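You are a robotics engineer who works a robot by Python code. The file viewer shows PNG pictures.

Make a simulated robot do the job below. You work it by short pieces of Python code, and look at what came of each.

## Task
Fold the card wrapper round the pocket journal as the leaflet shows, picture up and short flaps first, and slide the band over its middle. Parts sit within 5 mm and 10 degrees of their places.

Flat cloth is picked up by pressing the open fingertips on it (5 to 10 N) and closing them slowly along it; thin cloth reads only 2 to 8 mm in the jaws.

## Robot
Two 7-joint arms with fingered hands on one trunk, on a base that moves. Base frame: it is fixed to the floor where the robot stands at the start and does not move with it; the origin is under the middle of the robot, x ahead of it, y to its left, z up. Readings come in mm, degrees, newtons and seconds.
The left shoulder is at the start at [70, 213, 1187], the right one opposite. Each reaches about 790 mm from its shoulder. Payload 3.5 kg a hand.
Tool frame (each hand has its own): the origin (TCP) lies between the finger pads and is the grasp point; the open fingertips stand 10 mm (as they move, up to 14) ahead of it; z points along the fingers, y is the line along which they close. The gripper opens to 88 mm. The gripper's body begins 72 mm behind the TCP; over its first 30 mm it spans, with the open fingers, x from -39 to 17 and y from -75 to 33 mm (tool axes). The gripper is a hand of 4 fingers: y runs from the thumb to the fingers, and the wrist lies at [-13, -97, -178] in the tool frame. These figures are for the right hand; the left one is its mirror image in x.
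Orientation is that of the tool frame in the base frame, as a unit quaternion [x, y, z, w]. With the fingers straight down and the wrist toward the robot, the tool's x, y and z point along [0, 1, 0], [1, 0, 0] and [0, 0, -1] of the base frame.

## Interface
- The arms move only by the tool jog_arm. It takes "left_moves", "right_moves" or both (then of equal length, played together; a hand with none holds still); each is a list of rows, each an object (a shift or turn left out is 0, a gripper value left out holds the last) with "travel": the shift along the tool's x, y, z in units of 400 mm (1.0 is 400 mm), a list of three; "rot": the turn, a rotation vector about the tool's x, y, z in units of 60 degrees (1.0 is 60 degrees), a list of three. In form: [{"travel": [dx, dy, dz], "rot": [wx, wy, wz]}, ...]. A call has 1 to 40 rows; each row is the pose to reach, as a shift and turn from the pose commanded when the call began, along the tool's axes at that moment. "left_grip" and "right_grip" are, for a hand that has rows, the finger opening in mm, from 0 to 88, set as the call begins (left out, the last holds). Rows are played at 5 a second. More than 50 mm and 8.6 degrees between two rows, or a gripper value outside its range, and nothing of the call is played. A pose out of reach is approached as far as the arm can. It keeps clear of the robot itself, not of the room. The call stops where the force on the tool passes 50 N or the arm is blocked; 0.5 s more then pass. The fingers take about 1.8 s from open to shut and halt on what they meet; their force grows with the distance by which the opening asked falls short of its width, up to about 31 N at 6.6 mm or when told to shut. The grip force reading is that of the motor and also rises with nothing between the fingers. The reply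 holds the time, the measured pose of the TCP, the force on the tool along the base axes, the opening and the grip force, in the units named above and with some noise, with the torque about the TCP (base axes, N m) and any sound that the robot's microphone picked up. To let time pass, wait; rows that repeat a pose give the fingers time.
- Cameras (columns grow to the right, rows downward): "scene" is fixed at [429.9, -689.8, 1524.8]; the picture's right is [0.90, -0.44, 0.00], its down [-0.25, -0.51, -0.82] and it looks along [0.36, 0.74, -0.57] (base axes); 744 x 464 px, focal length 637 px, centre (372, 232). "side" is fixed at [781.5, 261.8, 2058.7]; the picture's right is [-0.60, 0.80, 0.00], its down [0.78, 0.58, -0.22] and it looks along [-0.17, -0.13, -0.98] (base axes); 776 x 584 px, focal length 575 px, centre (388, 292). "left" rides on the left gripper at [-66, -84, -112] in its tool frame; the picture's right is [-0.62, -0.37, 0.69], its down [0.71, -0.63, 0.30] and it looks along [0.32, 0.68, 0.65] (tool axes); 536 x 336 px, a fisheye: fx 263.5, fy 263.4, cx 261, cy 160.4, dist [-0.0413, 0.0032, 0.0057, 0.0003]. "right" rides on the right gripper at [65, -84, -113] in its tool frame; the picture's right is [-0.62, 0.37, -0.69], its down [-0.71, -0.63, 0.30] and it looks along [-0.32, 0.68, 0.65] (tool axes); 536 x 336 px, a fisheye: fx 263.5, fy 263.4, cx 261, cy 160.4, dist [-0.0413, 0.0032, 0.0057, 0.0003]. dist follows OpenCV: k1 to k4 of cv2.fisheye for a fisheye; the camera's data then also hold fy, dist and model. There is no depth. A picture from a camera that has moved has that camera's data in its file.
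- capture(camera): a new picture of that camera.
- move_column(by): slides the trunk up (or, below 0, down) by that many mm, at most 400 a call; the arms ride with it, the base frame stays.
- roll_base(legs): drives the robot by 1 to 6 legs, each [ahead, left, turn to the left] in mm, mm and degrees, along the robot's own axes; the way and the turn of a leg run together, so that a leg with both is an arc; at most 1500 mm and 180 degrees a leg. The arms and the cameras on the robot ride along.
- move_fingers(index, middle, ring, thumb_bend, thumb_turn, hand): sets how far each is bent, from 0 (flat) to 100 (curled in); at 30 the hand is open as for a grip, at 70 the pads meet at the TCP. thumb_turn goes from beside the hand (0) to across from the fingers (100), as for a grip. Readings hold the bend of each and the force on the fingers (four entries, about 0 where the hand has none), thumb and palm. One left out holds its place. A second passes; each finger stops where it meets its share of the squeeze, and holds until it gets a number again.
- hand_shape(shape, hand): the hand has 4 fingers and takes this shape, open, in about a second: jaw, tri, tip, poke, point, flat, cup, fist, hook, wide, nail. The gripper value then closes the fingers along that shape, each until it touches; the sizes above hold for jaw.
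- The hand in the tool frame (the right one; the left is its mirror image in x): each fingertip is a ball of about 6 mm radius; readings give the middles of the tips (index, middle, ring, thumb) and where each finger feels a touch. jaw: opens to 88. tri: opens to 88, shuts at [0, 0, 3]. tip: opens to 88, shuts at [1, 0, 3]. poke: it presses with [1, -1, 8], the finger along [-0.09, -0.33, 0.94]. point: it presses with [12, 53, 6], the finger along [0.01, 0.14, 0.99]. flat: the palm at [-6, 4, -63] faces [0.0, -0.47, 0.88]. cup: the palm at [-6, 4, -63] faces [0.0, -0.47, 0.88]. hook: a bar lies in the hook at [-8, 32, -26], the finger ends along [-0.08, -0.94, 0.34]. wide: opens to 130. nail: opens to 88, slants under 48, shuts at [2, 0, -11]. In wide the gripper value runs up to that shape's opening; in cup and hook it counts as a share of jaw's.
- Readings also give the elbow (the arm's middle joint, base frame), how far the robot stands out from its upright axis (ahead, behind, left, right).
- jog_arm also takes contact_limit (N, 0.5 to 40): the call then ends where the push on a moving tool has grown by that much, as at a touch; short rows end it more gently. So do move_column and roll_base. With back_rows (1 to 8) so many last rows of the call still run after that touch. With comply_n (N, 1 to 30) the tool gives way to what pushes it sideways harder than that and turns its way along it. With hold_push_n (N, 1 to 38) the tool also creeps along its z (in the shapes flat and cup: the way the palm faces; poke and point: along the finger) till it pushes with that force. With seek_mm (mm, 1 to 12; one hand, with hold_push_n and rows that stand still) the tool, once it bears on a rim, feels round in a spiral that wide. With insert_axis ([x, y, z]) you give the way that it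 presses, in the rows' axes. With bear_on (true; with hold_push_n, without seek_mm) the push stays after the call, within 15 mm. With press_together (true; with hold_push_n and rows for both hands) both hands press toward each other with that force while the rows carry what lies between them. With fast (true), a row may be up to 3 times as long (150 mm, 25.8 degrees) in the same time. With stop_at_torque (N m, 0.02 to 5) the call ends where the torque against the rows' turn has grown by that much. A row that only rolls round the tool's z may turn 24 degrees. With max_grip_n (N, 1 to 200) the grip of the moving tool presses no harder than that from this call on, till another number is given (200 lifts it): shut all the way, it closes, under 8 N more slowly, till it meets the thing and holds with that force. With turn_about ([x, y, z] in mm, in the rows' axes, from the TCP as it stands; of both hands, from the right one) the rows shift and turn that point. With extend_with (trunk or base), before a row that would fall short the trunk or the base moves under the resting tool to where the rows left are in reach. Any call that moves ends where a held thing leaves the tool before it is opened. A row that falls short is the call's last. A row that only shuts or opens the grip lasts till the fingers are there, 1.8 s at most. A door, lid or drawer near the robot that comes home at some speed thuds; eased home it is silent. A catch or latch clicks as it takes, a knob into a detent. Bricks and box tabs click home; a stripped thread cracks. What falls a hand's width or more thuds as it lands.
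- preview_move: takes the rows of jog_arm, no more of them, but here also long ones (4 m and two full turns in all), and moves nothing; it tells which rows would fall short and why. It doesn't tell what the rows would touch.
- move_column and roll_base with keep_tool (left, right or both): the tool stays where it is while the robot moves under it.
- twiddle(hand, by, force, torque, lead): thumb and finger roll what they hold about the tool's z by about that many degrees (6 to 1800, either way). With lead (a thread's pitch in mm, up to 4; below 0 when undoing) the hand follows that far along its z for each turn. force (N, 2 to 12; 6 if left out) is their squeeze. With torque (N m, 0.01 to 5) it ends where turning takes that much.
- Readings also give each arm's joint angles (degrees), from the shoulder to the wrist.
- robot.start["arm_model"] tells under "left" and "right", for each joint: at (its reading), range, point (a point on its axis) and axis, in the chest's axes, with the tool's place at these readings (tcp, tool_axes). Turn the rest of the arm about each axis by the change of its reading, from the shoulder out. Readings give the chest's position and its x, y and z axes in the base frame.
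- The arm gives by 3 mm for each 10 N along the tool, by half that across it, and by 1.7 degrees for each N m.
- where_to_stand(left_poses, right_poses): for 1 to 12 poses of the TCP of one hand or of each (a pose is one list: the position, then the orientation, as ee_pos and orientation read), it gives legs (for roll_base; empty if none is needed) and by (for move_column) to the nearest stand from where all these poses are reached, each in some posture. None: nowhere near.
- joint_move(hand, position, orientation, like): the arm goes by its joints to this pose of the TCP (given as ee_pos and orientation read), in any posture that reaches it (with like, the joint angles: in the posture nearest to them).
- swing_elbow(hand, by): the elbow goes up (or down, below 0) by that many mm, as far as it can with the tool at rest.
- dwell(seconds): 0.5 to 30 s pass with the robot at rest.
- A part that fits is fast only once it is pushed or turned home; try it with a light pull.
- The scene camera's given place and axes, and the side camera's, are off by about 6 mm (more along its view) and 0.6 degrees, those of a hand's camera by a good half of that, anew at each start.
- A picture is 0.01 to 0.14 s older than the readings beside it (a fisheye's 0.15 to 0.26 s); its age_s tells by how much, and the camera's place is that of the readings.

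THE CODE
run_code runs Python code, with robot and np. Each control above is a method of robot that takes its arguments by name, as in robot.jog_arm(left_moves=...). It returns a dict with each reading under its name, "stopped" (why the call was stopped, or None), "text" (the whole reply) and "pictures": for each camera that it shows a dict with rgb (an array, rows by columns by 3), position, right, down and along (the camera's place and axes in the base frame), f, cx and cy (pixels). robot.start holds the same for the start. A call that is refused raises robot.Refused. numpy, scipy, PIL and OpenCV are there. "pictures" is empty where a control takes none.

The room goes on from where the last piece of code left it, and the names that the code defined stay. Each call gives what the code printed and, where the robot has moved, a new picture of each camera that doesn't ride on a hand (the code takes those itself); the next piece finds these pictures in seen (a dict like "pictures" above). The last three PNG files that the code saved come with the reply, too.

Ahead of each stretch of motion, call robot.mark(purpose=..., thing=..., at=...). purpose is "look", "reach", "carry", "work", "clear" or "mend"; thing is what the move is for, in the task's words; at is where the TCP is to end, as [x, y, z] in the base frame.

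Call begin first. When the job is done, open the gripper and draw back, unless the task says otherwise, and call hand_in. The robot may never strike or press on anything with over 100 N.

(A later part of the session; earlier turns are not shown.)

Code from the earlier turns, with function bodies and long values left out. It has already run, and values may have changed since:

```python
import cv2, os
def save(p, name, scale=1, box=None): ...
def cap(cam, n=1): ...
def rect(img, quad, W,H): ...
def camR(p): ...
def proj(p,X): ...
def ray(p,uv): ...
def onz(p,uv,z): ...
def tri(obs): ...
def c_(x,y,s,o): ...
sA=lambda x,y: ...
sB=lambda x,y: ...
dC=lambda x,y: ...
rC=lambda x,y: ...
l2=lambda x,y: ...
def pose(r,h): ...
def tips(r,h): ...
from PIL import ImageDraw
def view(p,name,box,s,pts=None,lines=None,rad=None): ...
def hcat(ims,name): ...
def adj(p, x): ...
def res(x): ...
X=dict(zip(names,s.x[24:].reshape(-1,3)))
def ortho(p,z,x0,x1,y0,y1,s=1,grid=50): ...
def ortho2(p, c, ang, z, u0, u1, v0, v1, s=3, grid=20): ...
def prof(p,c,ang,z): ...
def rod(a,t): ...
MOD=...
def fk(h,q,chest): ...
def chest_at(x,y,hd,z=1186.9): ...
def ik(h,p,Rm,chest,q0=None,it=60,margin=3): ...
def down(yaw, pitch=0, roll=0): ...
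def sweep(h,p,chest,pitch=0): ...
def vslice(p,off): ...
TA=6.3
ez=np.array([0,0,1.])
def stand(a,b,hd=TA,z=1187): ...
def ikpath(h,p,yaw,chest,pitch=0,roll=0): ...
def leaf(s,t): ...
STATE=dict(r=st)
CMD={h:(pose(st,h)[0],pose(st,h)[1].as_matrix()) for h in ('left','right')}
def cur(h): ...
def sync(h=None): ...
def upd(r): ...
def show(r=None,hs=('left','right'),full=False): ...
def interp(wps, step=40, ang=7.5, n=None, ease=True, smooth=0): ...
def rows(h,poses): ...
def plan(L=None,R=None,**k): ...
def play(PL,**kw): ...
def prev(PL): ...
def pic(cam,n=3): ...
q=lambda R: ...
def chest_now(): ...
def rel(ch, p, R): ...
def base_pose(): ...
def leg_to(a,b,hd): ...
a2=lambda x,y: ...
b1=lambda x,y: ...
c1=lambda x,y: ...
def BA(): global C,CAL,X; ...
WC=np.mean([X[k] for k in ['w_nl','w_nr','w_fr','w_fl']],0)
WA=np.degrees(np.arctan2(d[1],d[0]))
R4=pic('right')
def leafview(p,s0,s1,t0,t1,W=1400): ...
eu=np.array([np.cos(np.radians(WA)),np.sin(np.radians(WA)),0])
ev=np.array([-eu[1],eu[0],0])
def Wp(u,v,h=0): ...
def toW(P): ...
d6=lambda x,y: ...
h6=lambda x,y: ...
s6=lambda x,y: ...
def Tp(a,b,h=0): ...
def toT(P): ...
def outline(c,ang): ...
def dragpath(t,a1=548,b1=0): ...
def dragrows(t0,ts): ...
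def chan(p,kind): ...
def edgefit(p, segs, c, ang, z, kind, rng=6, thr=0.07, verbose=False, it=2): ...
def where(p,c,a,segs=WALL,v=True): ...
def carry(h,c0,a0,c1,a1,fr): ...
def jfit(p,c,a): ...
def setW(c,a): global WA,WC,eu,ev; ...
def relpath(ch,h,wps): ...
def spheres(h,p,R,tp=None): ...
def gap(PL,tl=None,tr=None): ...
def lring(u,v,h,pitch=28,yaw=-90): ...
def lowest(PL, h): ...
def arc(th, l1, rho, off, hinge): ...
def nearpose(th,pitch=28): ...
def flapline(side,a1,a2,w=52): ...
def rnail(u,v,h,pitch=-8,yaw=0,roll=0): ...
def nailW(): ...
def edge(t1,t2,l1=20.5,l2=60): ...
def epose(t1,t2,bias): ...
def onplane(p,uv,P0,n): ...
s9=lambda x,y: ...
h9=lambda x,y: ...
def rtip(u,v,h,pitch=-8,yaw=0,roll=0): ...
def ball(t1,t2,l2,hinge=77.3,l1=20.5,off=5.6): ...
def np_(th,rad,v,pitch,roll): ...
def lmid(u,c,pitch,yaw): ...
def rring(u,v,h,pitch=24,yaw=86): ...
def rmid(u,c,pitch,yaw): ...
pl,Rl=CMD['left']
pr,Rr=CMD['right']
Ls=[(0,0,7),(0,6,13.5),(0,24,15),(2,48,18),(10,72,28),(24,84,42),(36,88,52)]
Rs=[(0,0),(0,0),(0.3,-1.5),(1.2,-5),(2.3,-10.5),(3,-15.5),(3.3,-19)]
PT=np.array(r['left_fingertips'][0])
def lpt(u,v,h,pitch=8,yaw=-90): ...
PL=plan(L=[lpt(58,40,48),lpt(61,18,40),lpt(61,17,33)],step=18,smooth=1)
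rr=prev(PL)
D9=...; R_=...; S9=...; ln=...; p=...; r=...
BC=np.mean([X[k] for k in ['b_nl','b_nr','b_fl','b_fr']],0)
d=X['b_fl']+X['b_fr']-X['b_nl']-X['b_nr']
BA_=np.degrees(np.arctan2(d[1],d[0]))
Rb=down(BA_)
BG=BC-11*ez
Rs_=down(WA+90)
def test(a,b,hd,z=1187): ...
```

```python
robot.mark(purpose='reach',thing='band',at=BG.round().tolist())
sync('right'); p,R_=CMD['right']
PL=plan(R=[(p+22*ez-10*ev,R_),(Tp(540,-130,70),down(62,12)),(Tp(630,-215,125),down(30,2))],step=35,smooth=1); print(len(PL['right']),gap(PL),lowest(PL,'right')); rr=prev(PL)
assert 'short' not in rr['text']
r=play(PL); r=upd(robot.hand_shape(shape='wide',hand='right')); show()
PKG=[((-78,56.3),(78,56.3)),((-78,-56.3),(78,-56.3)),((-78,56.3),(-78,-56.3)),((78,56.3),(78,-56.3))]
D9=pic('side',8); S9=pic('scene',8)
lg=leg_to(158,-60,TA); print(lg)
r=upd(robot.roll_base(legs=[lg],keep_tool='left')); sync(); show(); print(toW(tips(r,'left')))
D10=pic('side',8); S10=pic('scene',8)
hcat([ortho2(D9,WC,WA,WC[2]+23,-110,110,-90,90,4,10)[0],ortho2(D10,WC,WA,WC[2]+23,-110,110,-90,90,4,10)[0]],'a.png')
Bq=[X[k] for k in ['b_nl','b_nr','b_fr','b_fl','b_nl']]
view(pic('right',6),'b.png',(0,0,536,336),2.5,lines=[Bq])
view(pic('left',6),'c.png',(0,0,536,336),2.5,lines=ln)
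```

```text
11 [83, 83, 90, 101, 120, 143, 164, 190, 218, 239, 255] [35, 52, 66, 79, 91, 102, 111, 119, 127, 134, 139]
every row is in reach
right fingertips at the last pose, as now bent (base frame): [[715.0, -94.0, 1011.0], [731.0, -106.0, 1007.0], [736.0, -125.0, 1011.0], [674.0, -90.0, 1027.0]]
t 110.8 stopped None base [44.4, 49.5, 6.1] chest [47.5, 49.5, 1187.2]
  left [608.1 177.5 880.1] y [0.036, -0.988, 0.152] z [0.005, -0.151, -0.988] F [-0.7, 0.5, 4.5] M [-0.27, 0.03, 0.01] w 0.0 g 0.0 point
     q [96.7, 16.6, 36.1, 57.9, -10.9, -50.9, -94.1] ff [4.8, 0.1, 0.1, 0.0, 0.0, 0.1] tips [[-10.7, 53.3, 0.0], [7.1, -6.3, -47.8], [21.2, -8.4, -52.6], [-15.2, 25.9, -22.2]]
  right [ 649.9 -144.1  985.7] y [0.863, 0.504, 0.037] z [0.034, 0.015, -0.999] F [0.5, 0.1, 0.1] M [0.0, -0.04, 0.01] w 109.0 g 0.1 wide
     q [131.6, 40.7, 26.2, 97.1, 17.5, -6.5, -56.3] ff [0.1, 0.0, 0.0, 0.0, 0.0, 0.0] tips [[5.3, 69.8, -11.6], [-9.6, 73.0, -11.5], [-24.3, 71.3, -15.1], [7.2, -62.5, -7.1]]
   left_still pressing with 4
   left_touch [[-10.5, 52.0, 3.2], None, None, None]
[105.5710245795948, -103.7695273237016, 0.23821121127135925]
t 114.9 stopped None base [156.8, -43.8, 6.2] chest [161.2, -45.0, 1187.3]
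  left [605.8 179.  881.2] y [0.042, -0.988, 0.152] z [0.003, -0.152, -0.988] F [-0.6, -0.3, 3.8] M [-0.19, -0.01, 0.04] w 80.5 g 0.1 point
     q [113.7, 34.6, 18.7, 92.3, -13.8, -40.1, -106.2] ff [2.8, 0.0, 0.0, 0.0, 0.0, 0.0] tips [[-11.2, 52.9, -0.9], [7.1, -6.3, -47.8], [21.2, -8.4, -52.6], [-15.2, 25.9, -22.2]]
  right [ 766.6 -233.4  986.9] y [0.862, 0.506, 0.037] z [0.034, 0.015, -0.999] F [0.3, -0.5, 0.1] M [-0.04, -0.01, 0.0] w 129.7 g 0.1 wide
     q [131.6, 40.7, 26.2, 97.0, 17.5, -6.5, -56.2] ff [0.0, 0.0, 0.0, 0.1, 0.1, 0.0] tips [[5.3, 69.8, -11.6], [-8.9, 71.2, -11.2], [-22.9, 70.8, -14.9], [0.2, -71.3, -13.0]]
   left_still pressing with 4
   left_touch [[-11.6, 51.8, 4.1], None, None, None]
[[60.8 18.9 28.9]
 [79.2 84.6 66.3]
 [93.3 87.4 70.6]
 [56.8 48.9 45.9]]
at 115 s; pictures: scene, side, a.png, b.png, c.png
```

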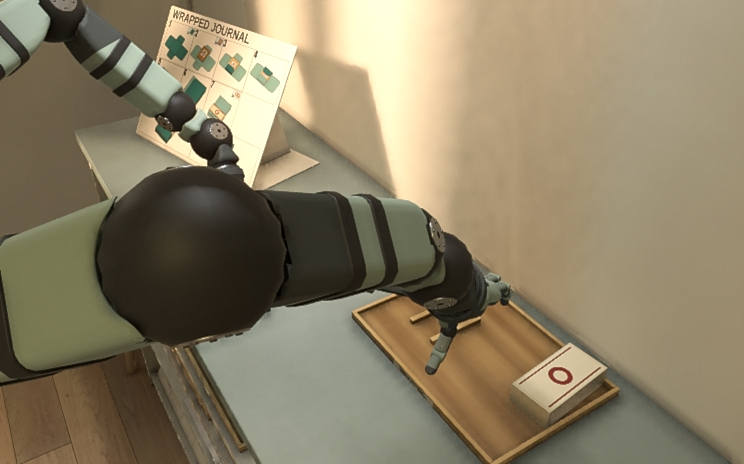

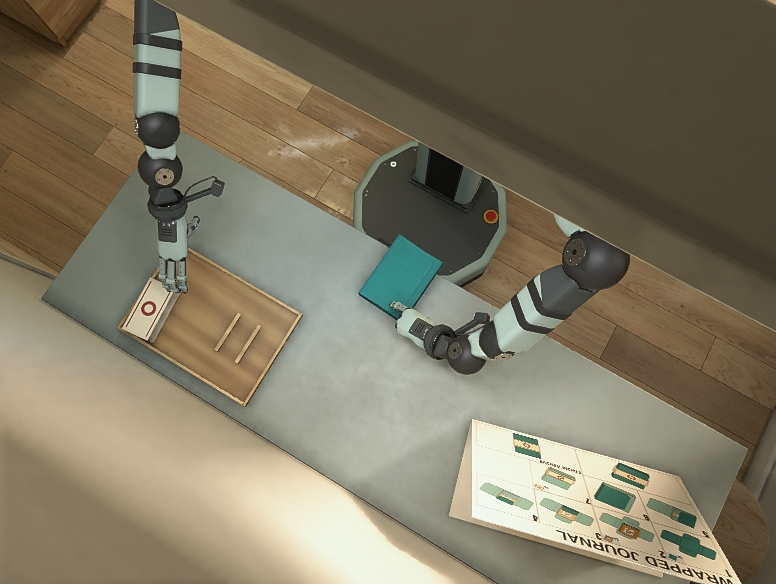

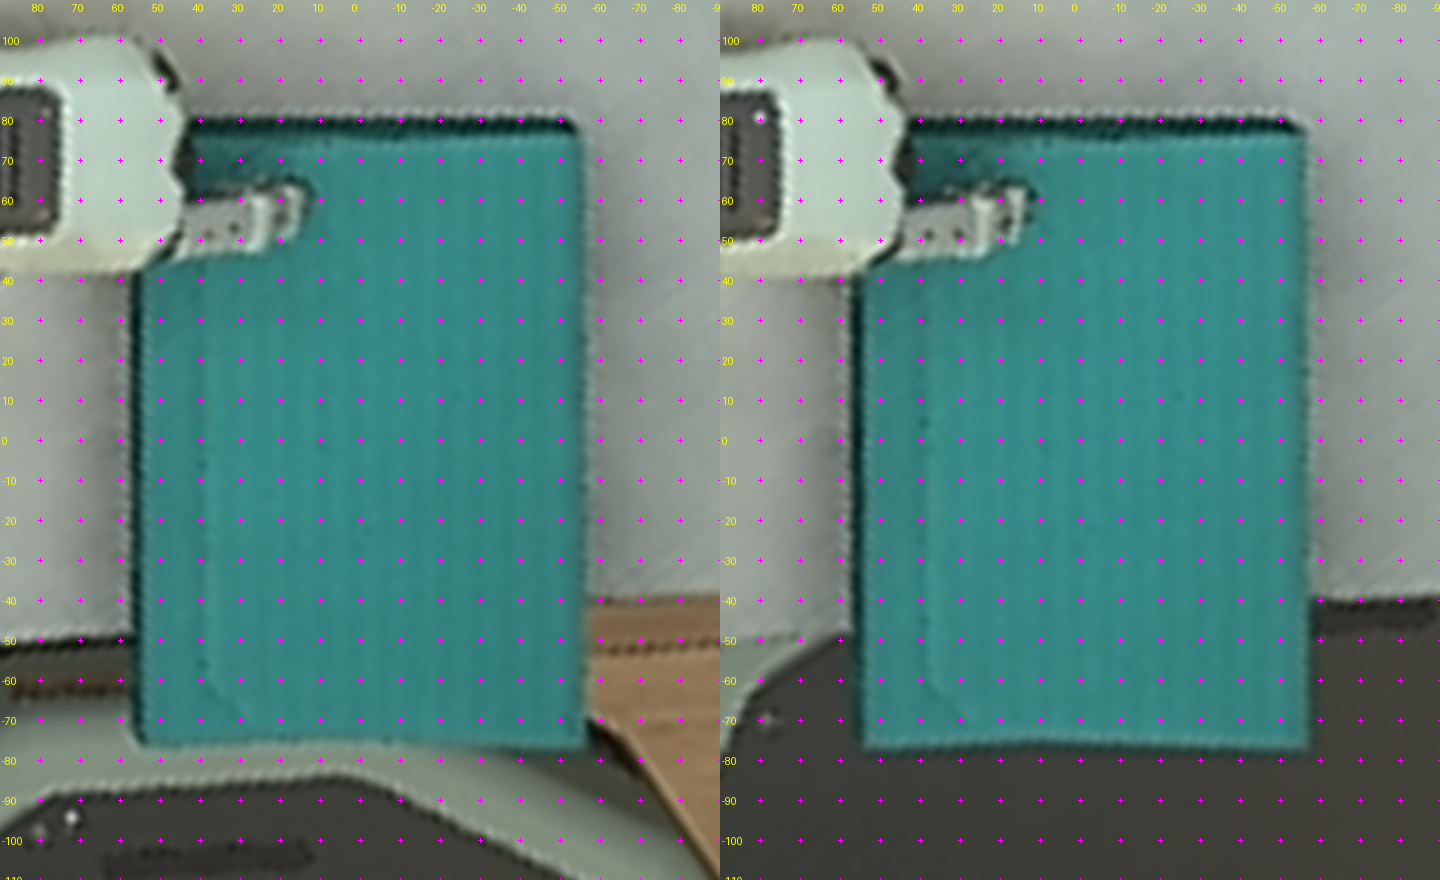

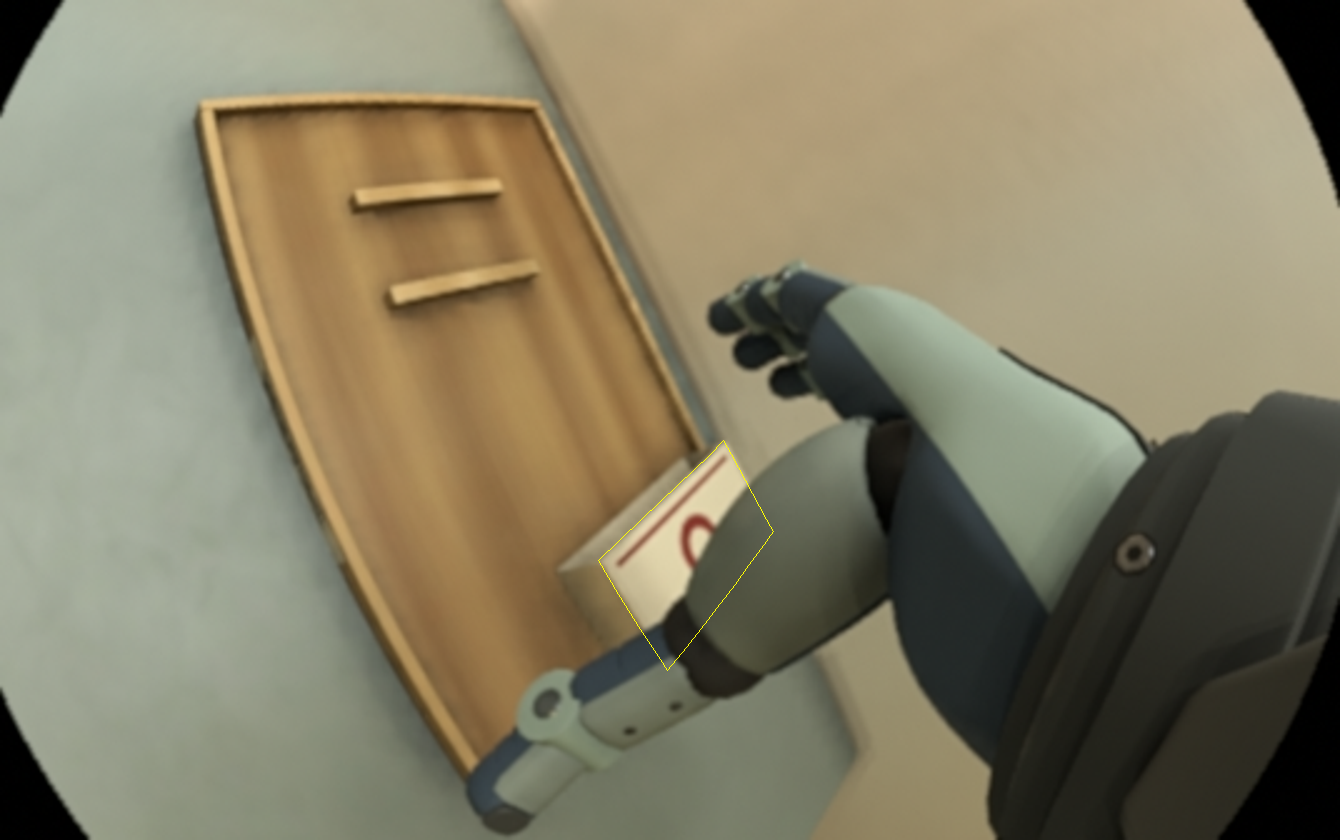

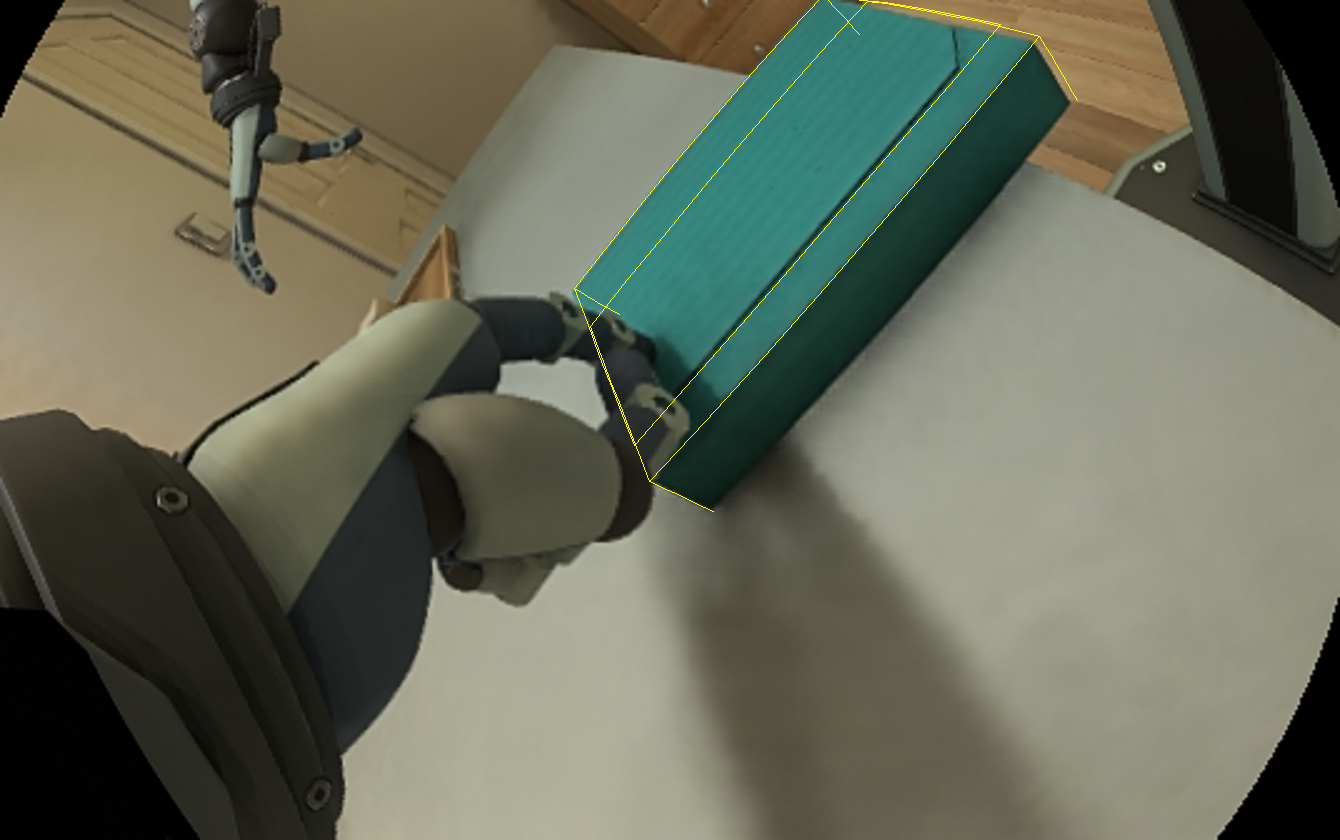

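```python
import inspect
print(CMD)
print(BC, BA_, BG, Rb, Rs_)
ps=pic('side',3); pc=pic('scene',3); pr=pic('right',3); pl=pic('left',3)
from PIL import Image
Image.fromarray(np.clip(ps['rgb'],0,255).astype(np.uint8)).resize((1164,876)).save('s_side.png')
Image.fromarray(np.clip(pc['rgb'],0,255).astype(np.uint8)).resize((1116,696)).save('s_scene.png')
Image.fromarray(np.hstack([np.clip(pl['rgb'],0,255).astype(np.uint8),np.clip(pr['rgb'],0,255).astype(np.uint8)])).resize((1608,504)).save('s_hands.png')
```

```text
{'left': (array([605.8, 179. , 881.2]), array([[ 1. ,  0. ,  0. ],
       [ 0. , -1. , -0.2],
       [-0. ,  0.2, -1. ]])), 'right': (array([ 766.6, -233.4,  986.9]), array([[-0.5,  0.9,  0. ],
       [ 0.9,  0.5,  0. ],
       [-0. ,  0. , -1. ]]))}
[ 902.4 -271.   897.1] 12.565404287077746 [ 902.4 -271.   886.1] [[-0.2  1.   0. ]
 [ 1.   0.2  0. ]
 [ 0.   0.  -1. ]] [[-1. -0.  0.]
 [-0.  1.  0.]
 [ 0.  0. -1.]]
at 115 s; pictures: s_side.png, s_scene.png, s_hands.png
```

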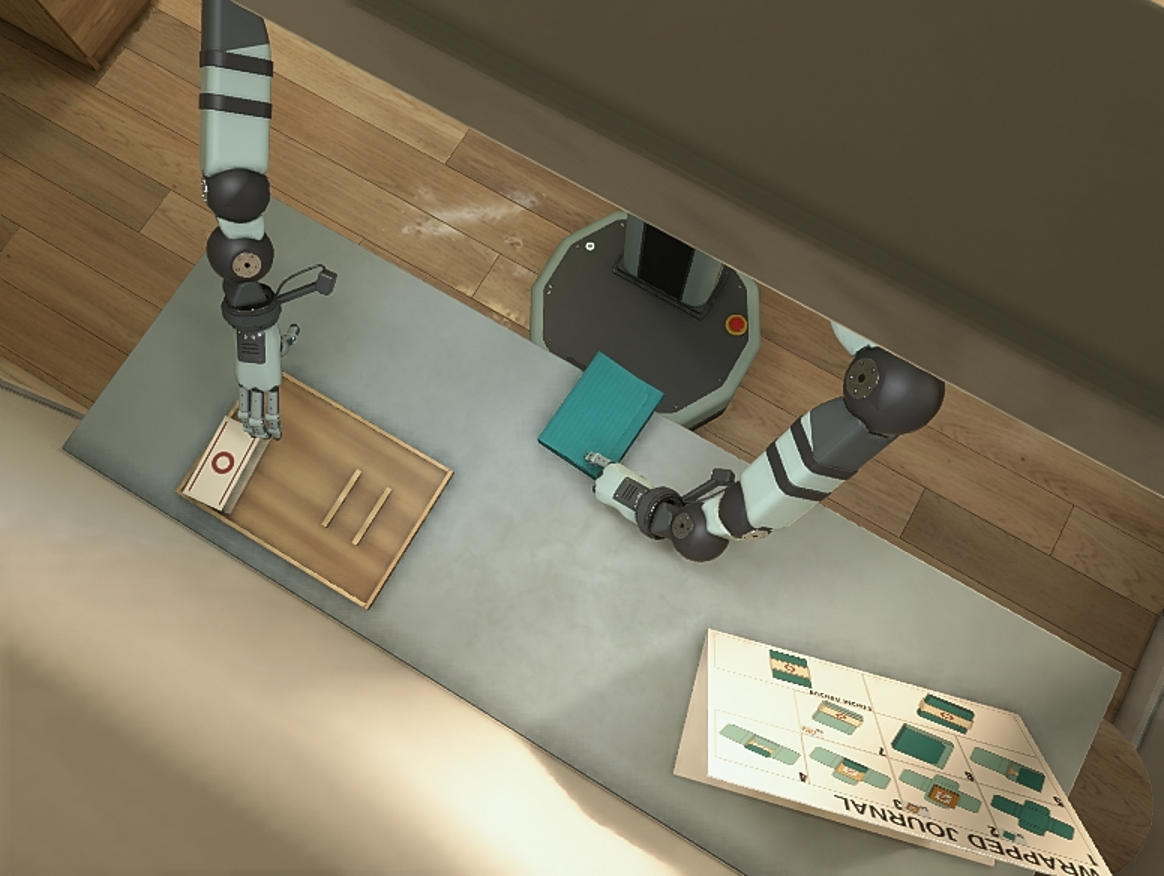

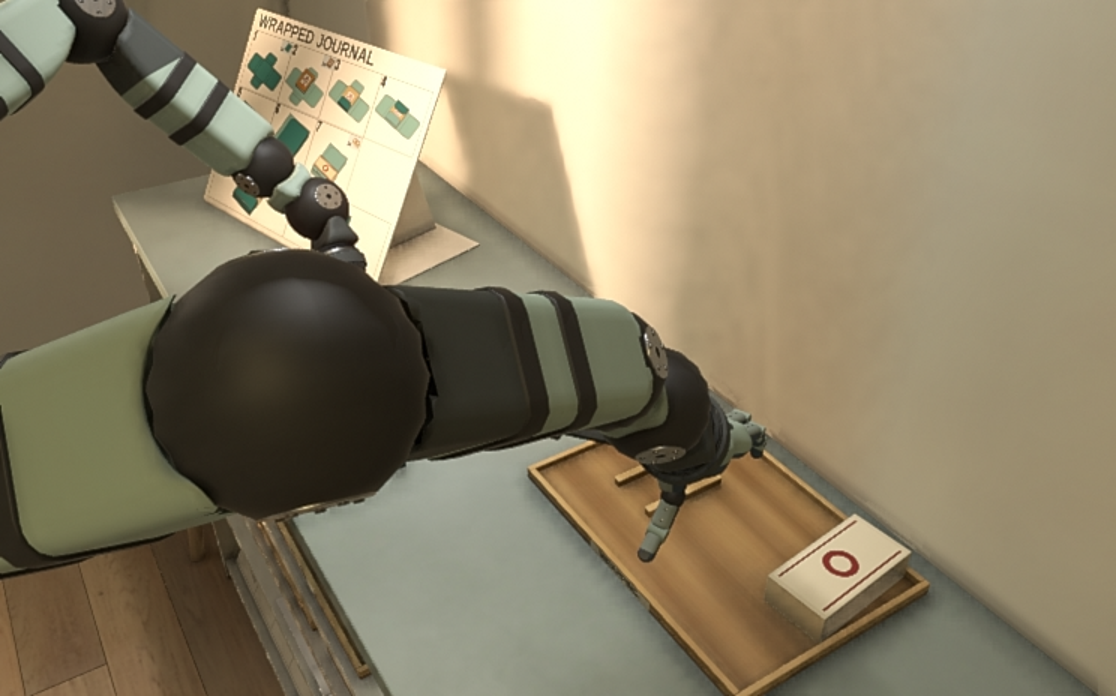

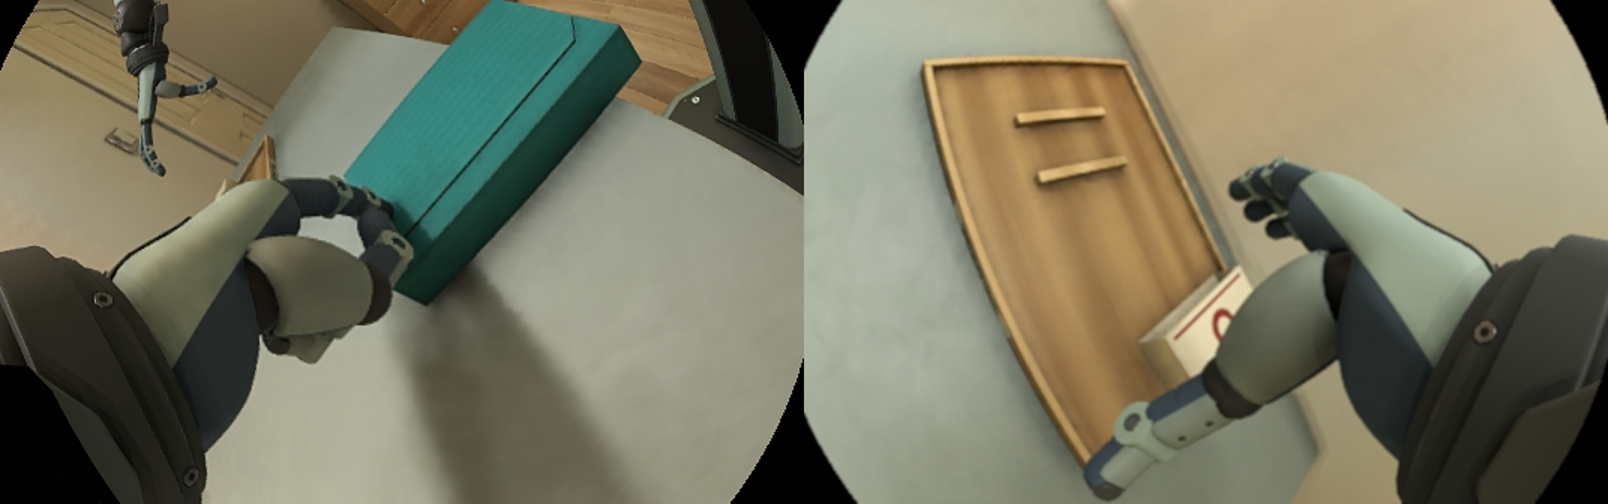

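```python
ps=pic('side',8); pc=pic('scene',6); pr=pic('right',4)
im=Image.fromarray(ps['rgb']).crop((440,400,776,584)).rotate(180).resize((336*5,184*5),Image.BICUBIC); im.save('leaf.png')
print(toT(BC), [toT(q) for q in Bq])
Bq_=np.array(Bq)
a=view(ps,None,(100,250,200,360),6,lines=[list(Bq_)+[Bq_[0]]])
b=view(pc,None,(490,320,640,450),5,lines=[list(Bq_)+[Bq_[0]]])
hcat([a,b]).save('band.png') if hcat([a,b]) is not None else None
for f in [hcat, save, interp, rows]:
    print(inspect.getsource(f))
show()
```

```text
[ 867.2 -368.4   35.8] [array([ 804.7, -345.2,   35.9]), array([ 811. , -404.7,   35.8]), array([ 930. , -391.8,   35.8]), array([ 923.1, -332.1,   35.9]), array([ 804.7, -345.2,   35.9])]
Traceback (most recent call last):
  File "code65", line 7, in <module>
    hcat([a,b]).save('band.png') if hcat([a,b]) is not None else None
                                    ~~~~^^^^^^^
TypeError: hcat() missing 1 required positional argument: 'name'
at 115 s; pictures: leaf.png
```

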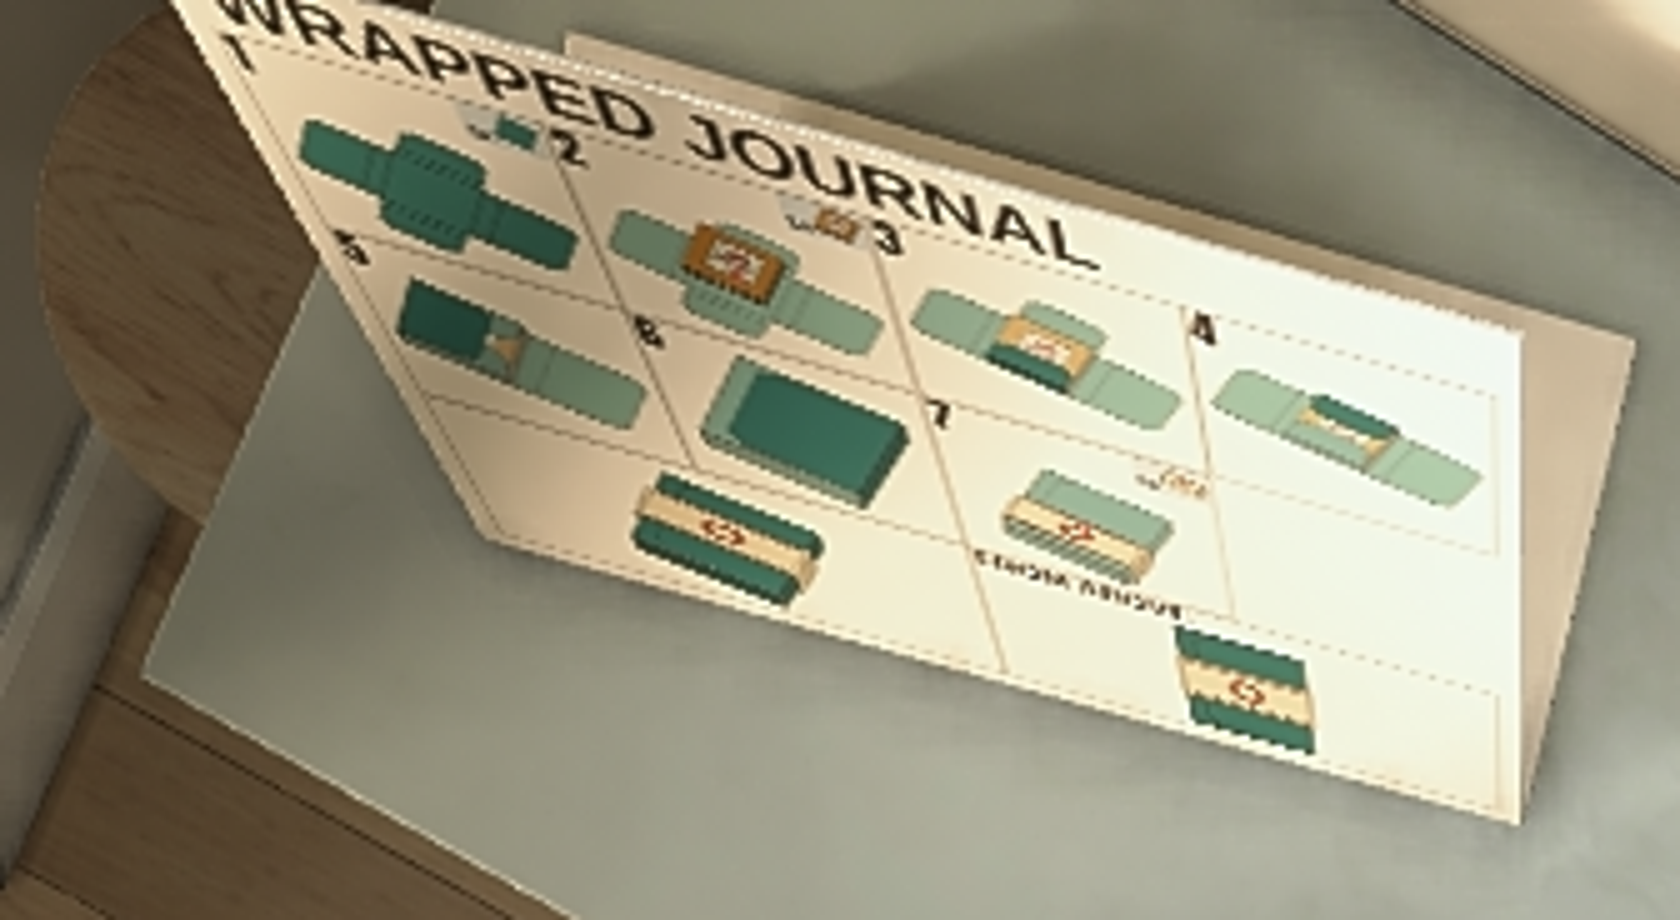

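```python
ps=pic('side',16)
arr=ps['rgb']
# rectify the leaflet from its corners (side picture)
def un(x,y): return (776-x/5,584-y/5)
src=np.float32([un(1523,330),un(1520,825),un(482,537),un(150,-40)])
dst=np.float32([[1500,0],[1500,1100],[0,1100],[0,0]])
H=cv2.getPerspectiveTransform(src-.5,dst)
Image.fromarray(cv2.warpPerspective(arr,H,(1500,1100),flags=cv2.INTER_LANCZOS4)).save('leaf.png')
a=view(ps,None,(100,250,200,360),6,lines=[list(Bq)])
b=view(pc,None,(490,320,640,450),5,lines=[list(Bq)])
hcat([a,b],'band.png')
show()
```

```text
t 114.9 stopped None base [156.8, -43.8, 6.2] chest [161.2, -45.0, 1187.3]
  left [605.8 179.  881.2] y [0.042, -0.988, 0.152] z [0.003, -0.152, -0.988] F [-0.6, -0.3, 3.8] M [-0.19, -0.01, 0.04] w 80.5 g 0.1 point
     q [113.7, 34.6, 18.7, 92.3, -13.8, -40.1, -106.2] ff [2.8, 0.0, 0.0, 0.0, 0.0, 0.0] tips [[-11.2, 52.9, -0.9], [7.1, -6.3, -47.8], [21.2, -8.4, -52.6], [-15.2, 25.9, -22.2]]
  right [ 766.6 -233.4  986.9] y [0.862, 0.506, 0.037] z [0.034, 0.015, -0.999] F [0.3, -0.5, 0.1] M [-0.04, -0.01, 0.0] w 129.7 g 0.1 wide
     q [131.6, 40.7, 26.2, 97.0, 17.5, -6.5, -56.2] ff [0.0, 0.0, 0.0, 0.1, 0.1, 0.0] tips [[5.3, 69.8, -11.6], [-8.9, 71.2, -11.2], [-22.9, 70.8, -14.9], [0.2, -71.3, -13.0]]
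   left_still pressing with 4
   left_touch [[-11.6, 51.8, 4.1], None, None, None]
at 115 s; pictures: leaf.png, band.png
```

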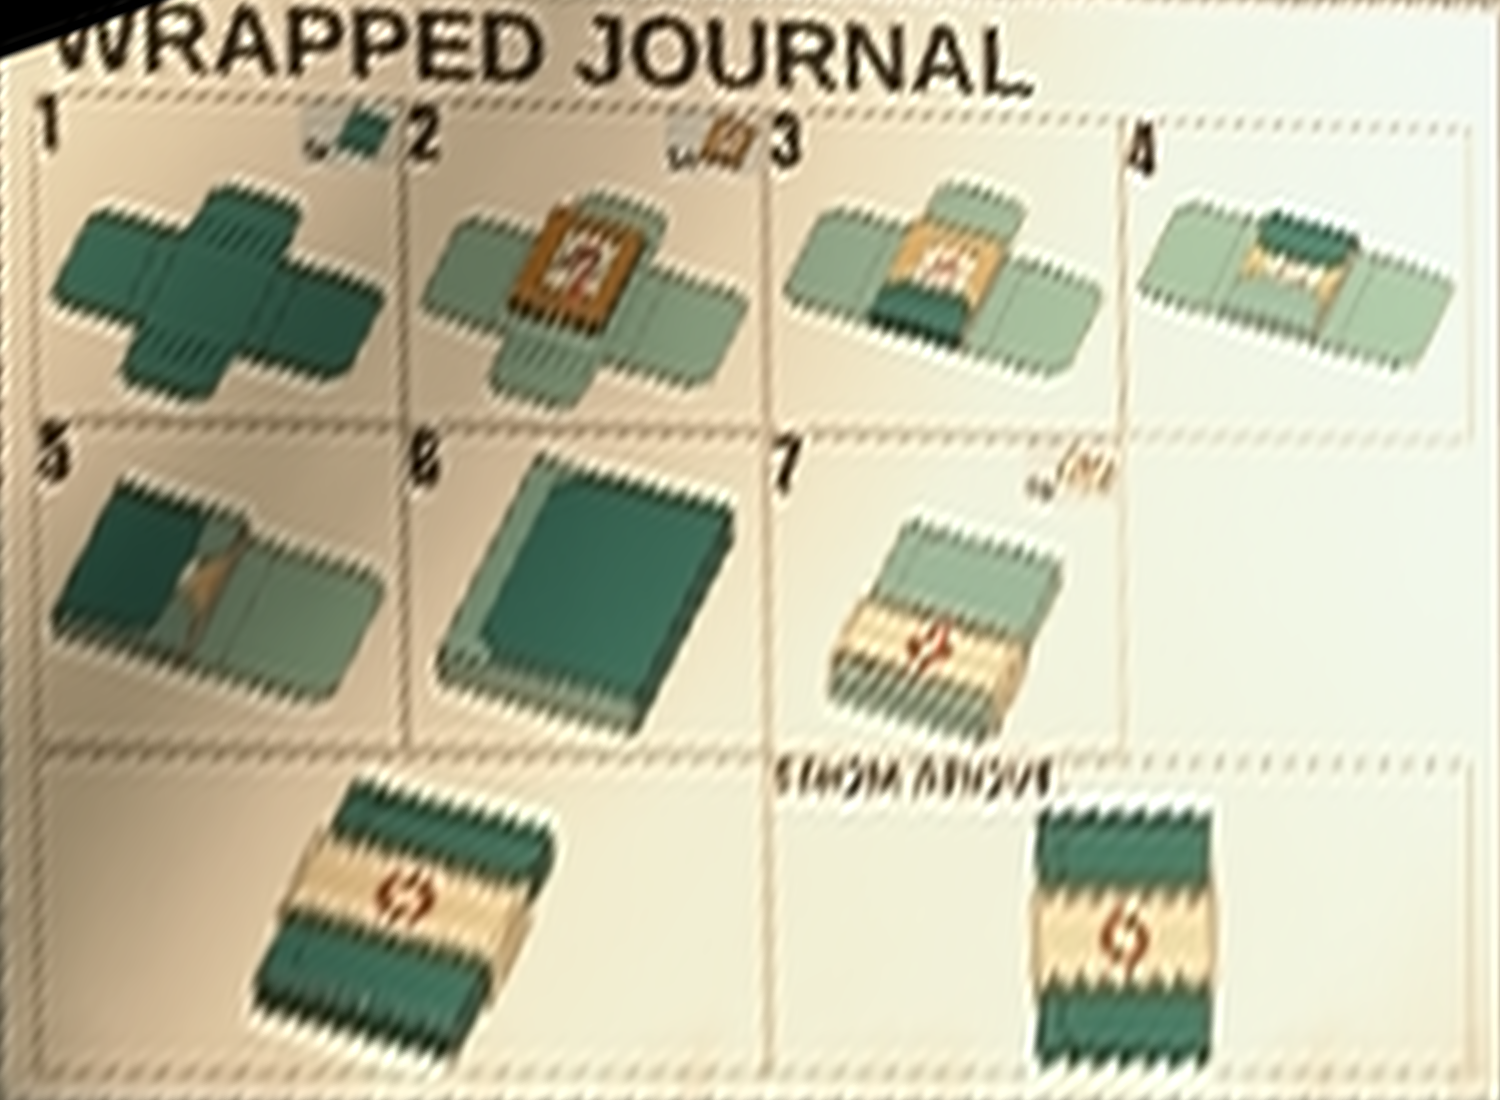

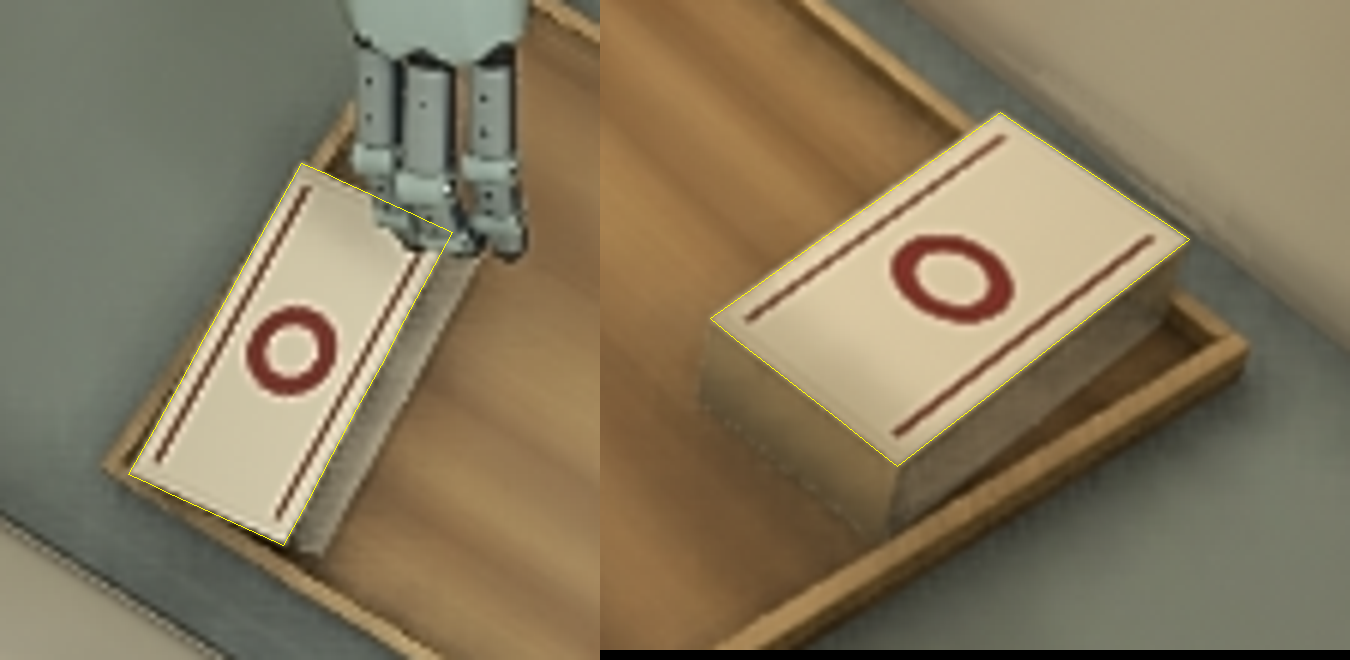

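```python
pl=pic('left',6); pc=pic('scene',6); pr=pic('right',4)
p,R=cur('right'); T=tips(STATE['r'],'right')
# ortho views of the tool's y-z plane (x=0)
def toolortho(pp,x=0,y0=-100,y1=100,z0=-120,z1=20,s=4,P=None):
    p,R=P or cur('right')
    ys=np.arange(y0,y1,1/s); zs=np.arange(z0,z1,1/s); Z,Y=np.meshgrid(zs,ys,indexing='ij')
    XYZ=p+np.c_[np.full(Y.size,x),Y.ravel(),Z.ravel()]@R.T
    uv=proj(pp,XYZ)-.5
    arr=cv2.remap(pp['rgb'],uv[:,0].reshape(Y.shape).astype('f4'),uv[:,1].reshape(Y.shape).astype('f4'),cv2.INTER_CUBIC)
    im=Image.fromarray(arr); d=ImageDraw.Draw(im)
    for y in range(y0,y1,20):
        for z in range(z0,z1,20):
            u,v=(y-y0)*s,(z-z0)*s; d.line([u-2,v,u+2,v],fill=(255,0,255)); d.line([u,v-2,u,v+2],fill=(255,0,255))
    for t in STATE['r']['right_fingertips']:
        u,v=(t[1]-y0)*s,(t[2]-z0)*s; d.ellipse([u-6*s,v-6*s,u+6*s,v+6*s],outline=(255,255,0))
    return im
hcat([toolortho(pl),toolortho(pc)],'t1.png'); toolortho(pr).save('t2.png')
```

```text
at 115 s; pictures: t1.png, t2.png
```

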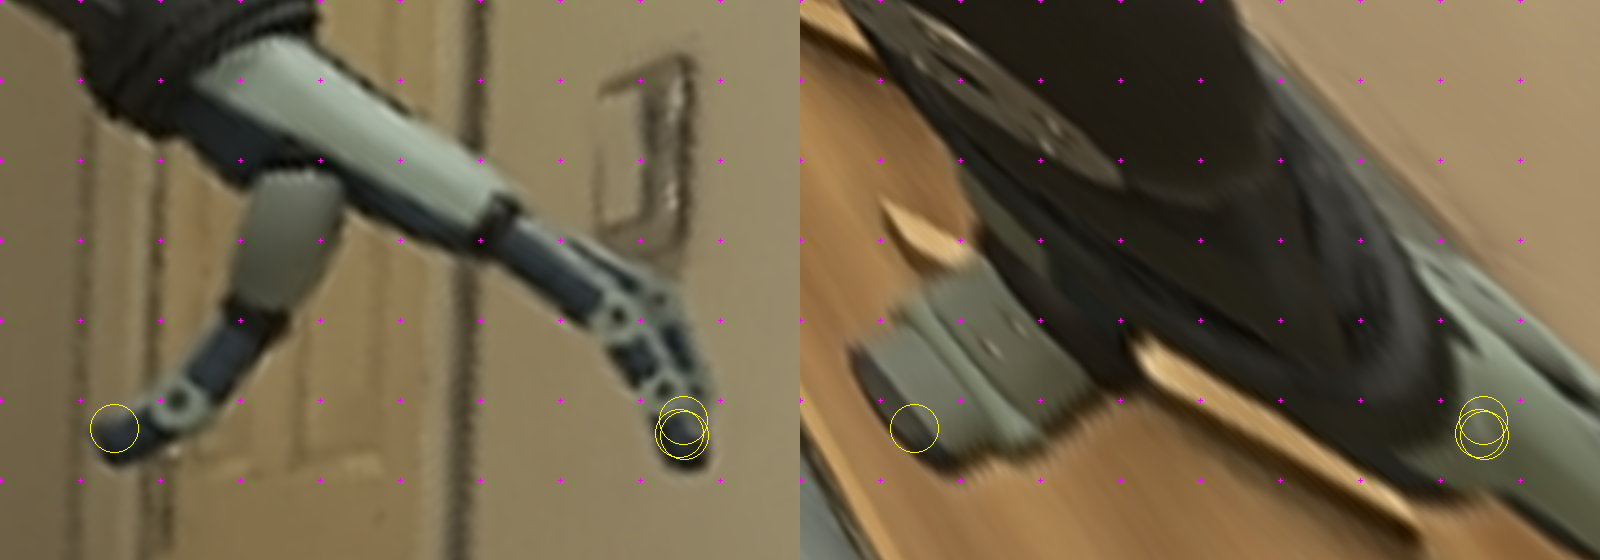

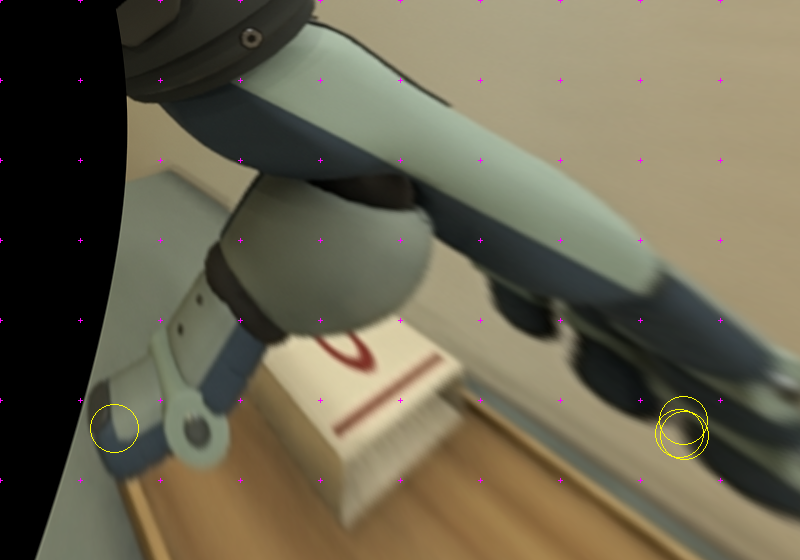

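```python
import os
ims=[]
for k in ['R0','R3','R4','R5','R6','R7']:
    p_=globals()[k]
    if isinstance(p_,dict):
        im=Image.fromarray(p_['rgb']).crop((120,60,400,336)).resize((560,552),Image.BICUBIC); ImageDraw.Draw(im).text((5,5),k,fill=(255,255,0)); ims.append(im)
    else: print(k,type(p_))
hcat(ims[:3],'a.png'); hcat(ims[3:],'b.png')
print(len(os.listdir('pics')), sorted(os.listdir('pics'))[:20])
```

```text
R0 <class 'numpy.ndarray'>
1620 ['000_left.json', '000_left.png', '000_right.json', '000_right.png', '000_scene.json', '000_scene.png', '000_side.json', '000_side.png', '001_scene.json', '001_scene.png', '001_side.json', '001_side.png', '002_left.json', '002_left.png', '003_right.json', '003_right.png', '004_scene.json', '004_scene.png', '005_scene.json', '005_scene.png']
at 115 s; pictures: a.png, b.png
```

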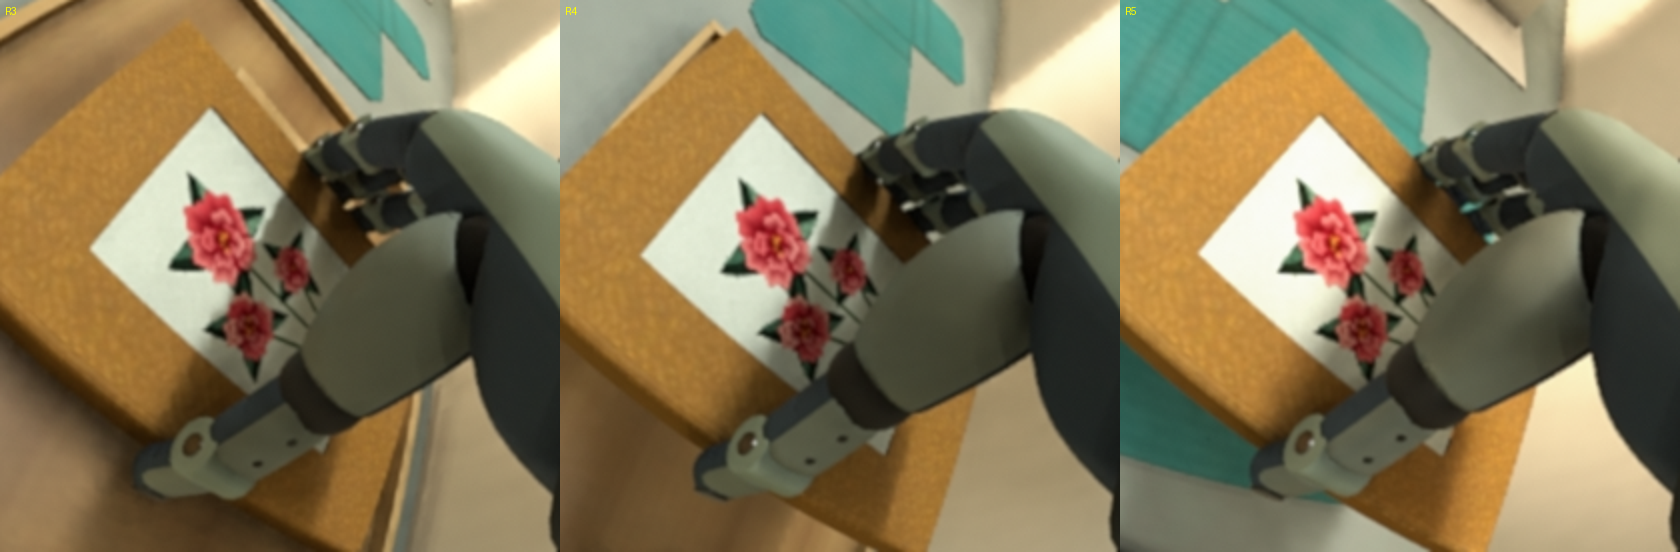

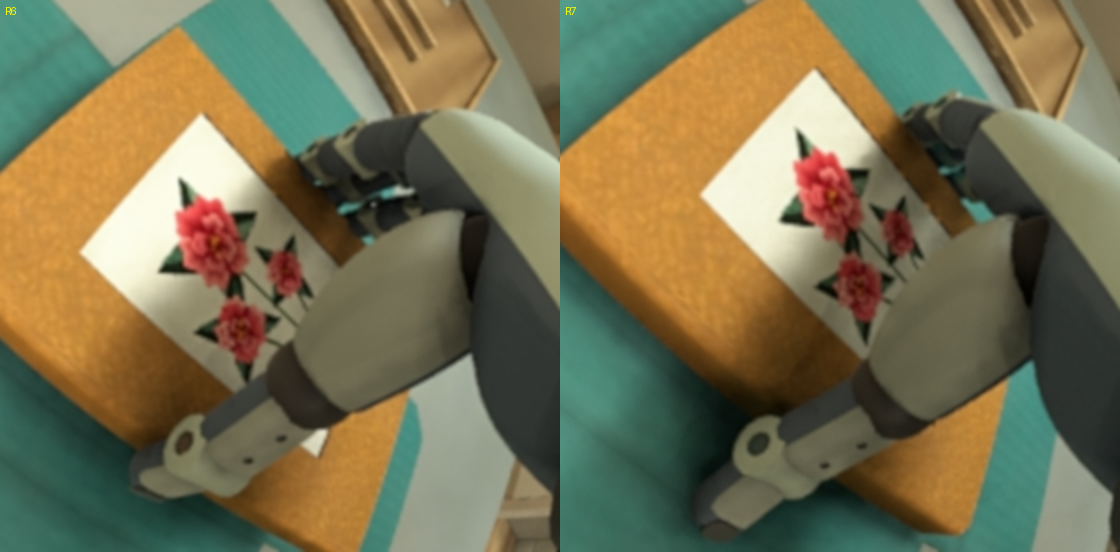

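```python
p,R=cur('right'); pr=pic('right',4)
def tl(px,x):
    d=ray(pr,np.array(px,float)); d=np.array(d).reshape(-1,3)[-1] if not isinstance(d,tuple) else d[1]
    o=R.T@(pr['position']-p); d=R.T@np.ravel(d); return o+d*(x-o[0])/d[0]
for nm,px in [('IP130',(219.3,282.5)),('IP105',(214,281))]:
    print(nm,[tl(px,x).round(1) for x in (7,8,9,10)])
R0im=np.array(Image.open('pics/000_right.png').convert('RGB'))
def mark(arr,pts):
    pp=dict(pr); pp['rgb']=arr
    return view(pp,None,(150,230,300,336),4,pts=[p+R@np.array(q) for q in pts],rad=6)
hcat([mark(R0im,[(0.6,-50.1,.8)]),mark(R4['rgb'],[(0.3,-58.5,-3),(0.3,-61,-4.5)]),mark(pr['rgb'],[(0.2,-71.3,-13)])],'a.png')
```

```text
IP130 [array([  7. , -55.1, -24.5]), array([  8. , -55.6, -26.1]), array([  9. , -56.1, -27.7]), array([ 10. , -56.6, -29.3])]
IP105 [array([  7. , -54.5, -20.2]), array([  8. , -55.1, -21.8]), array([  9. , -55.6, -23.5]), array([ 10. , -56.1, -25.2])]
at 115 s; pictures: a.png
```

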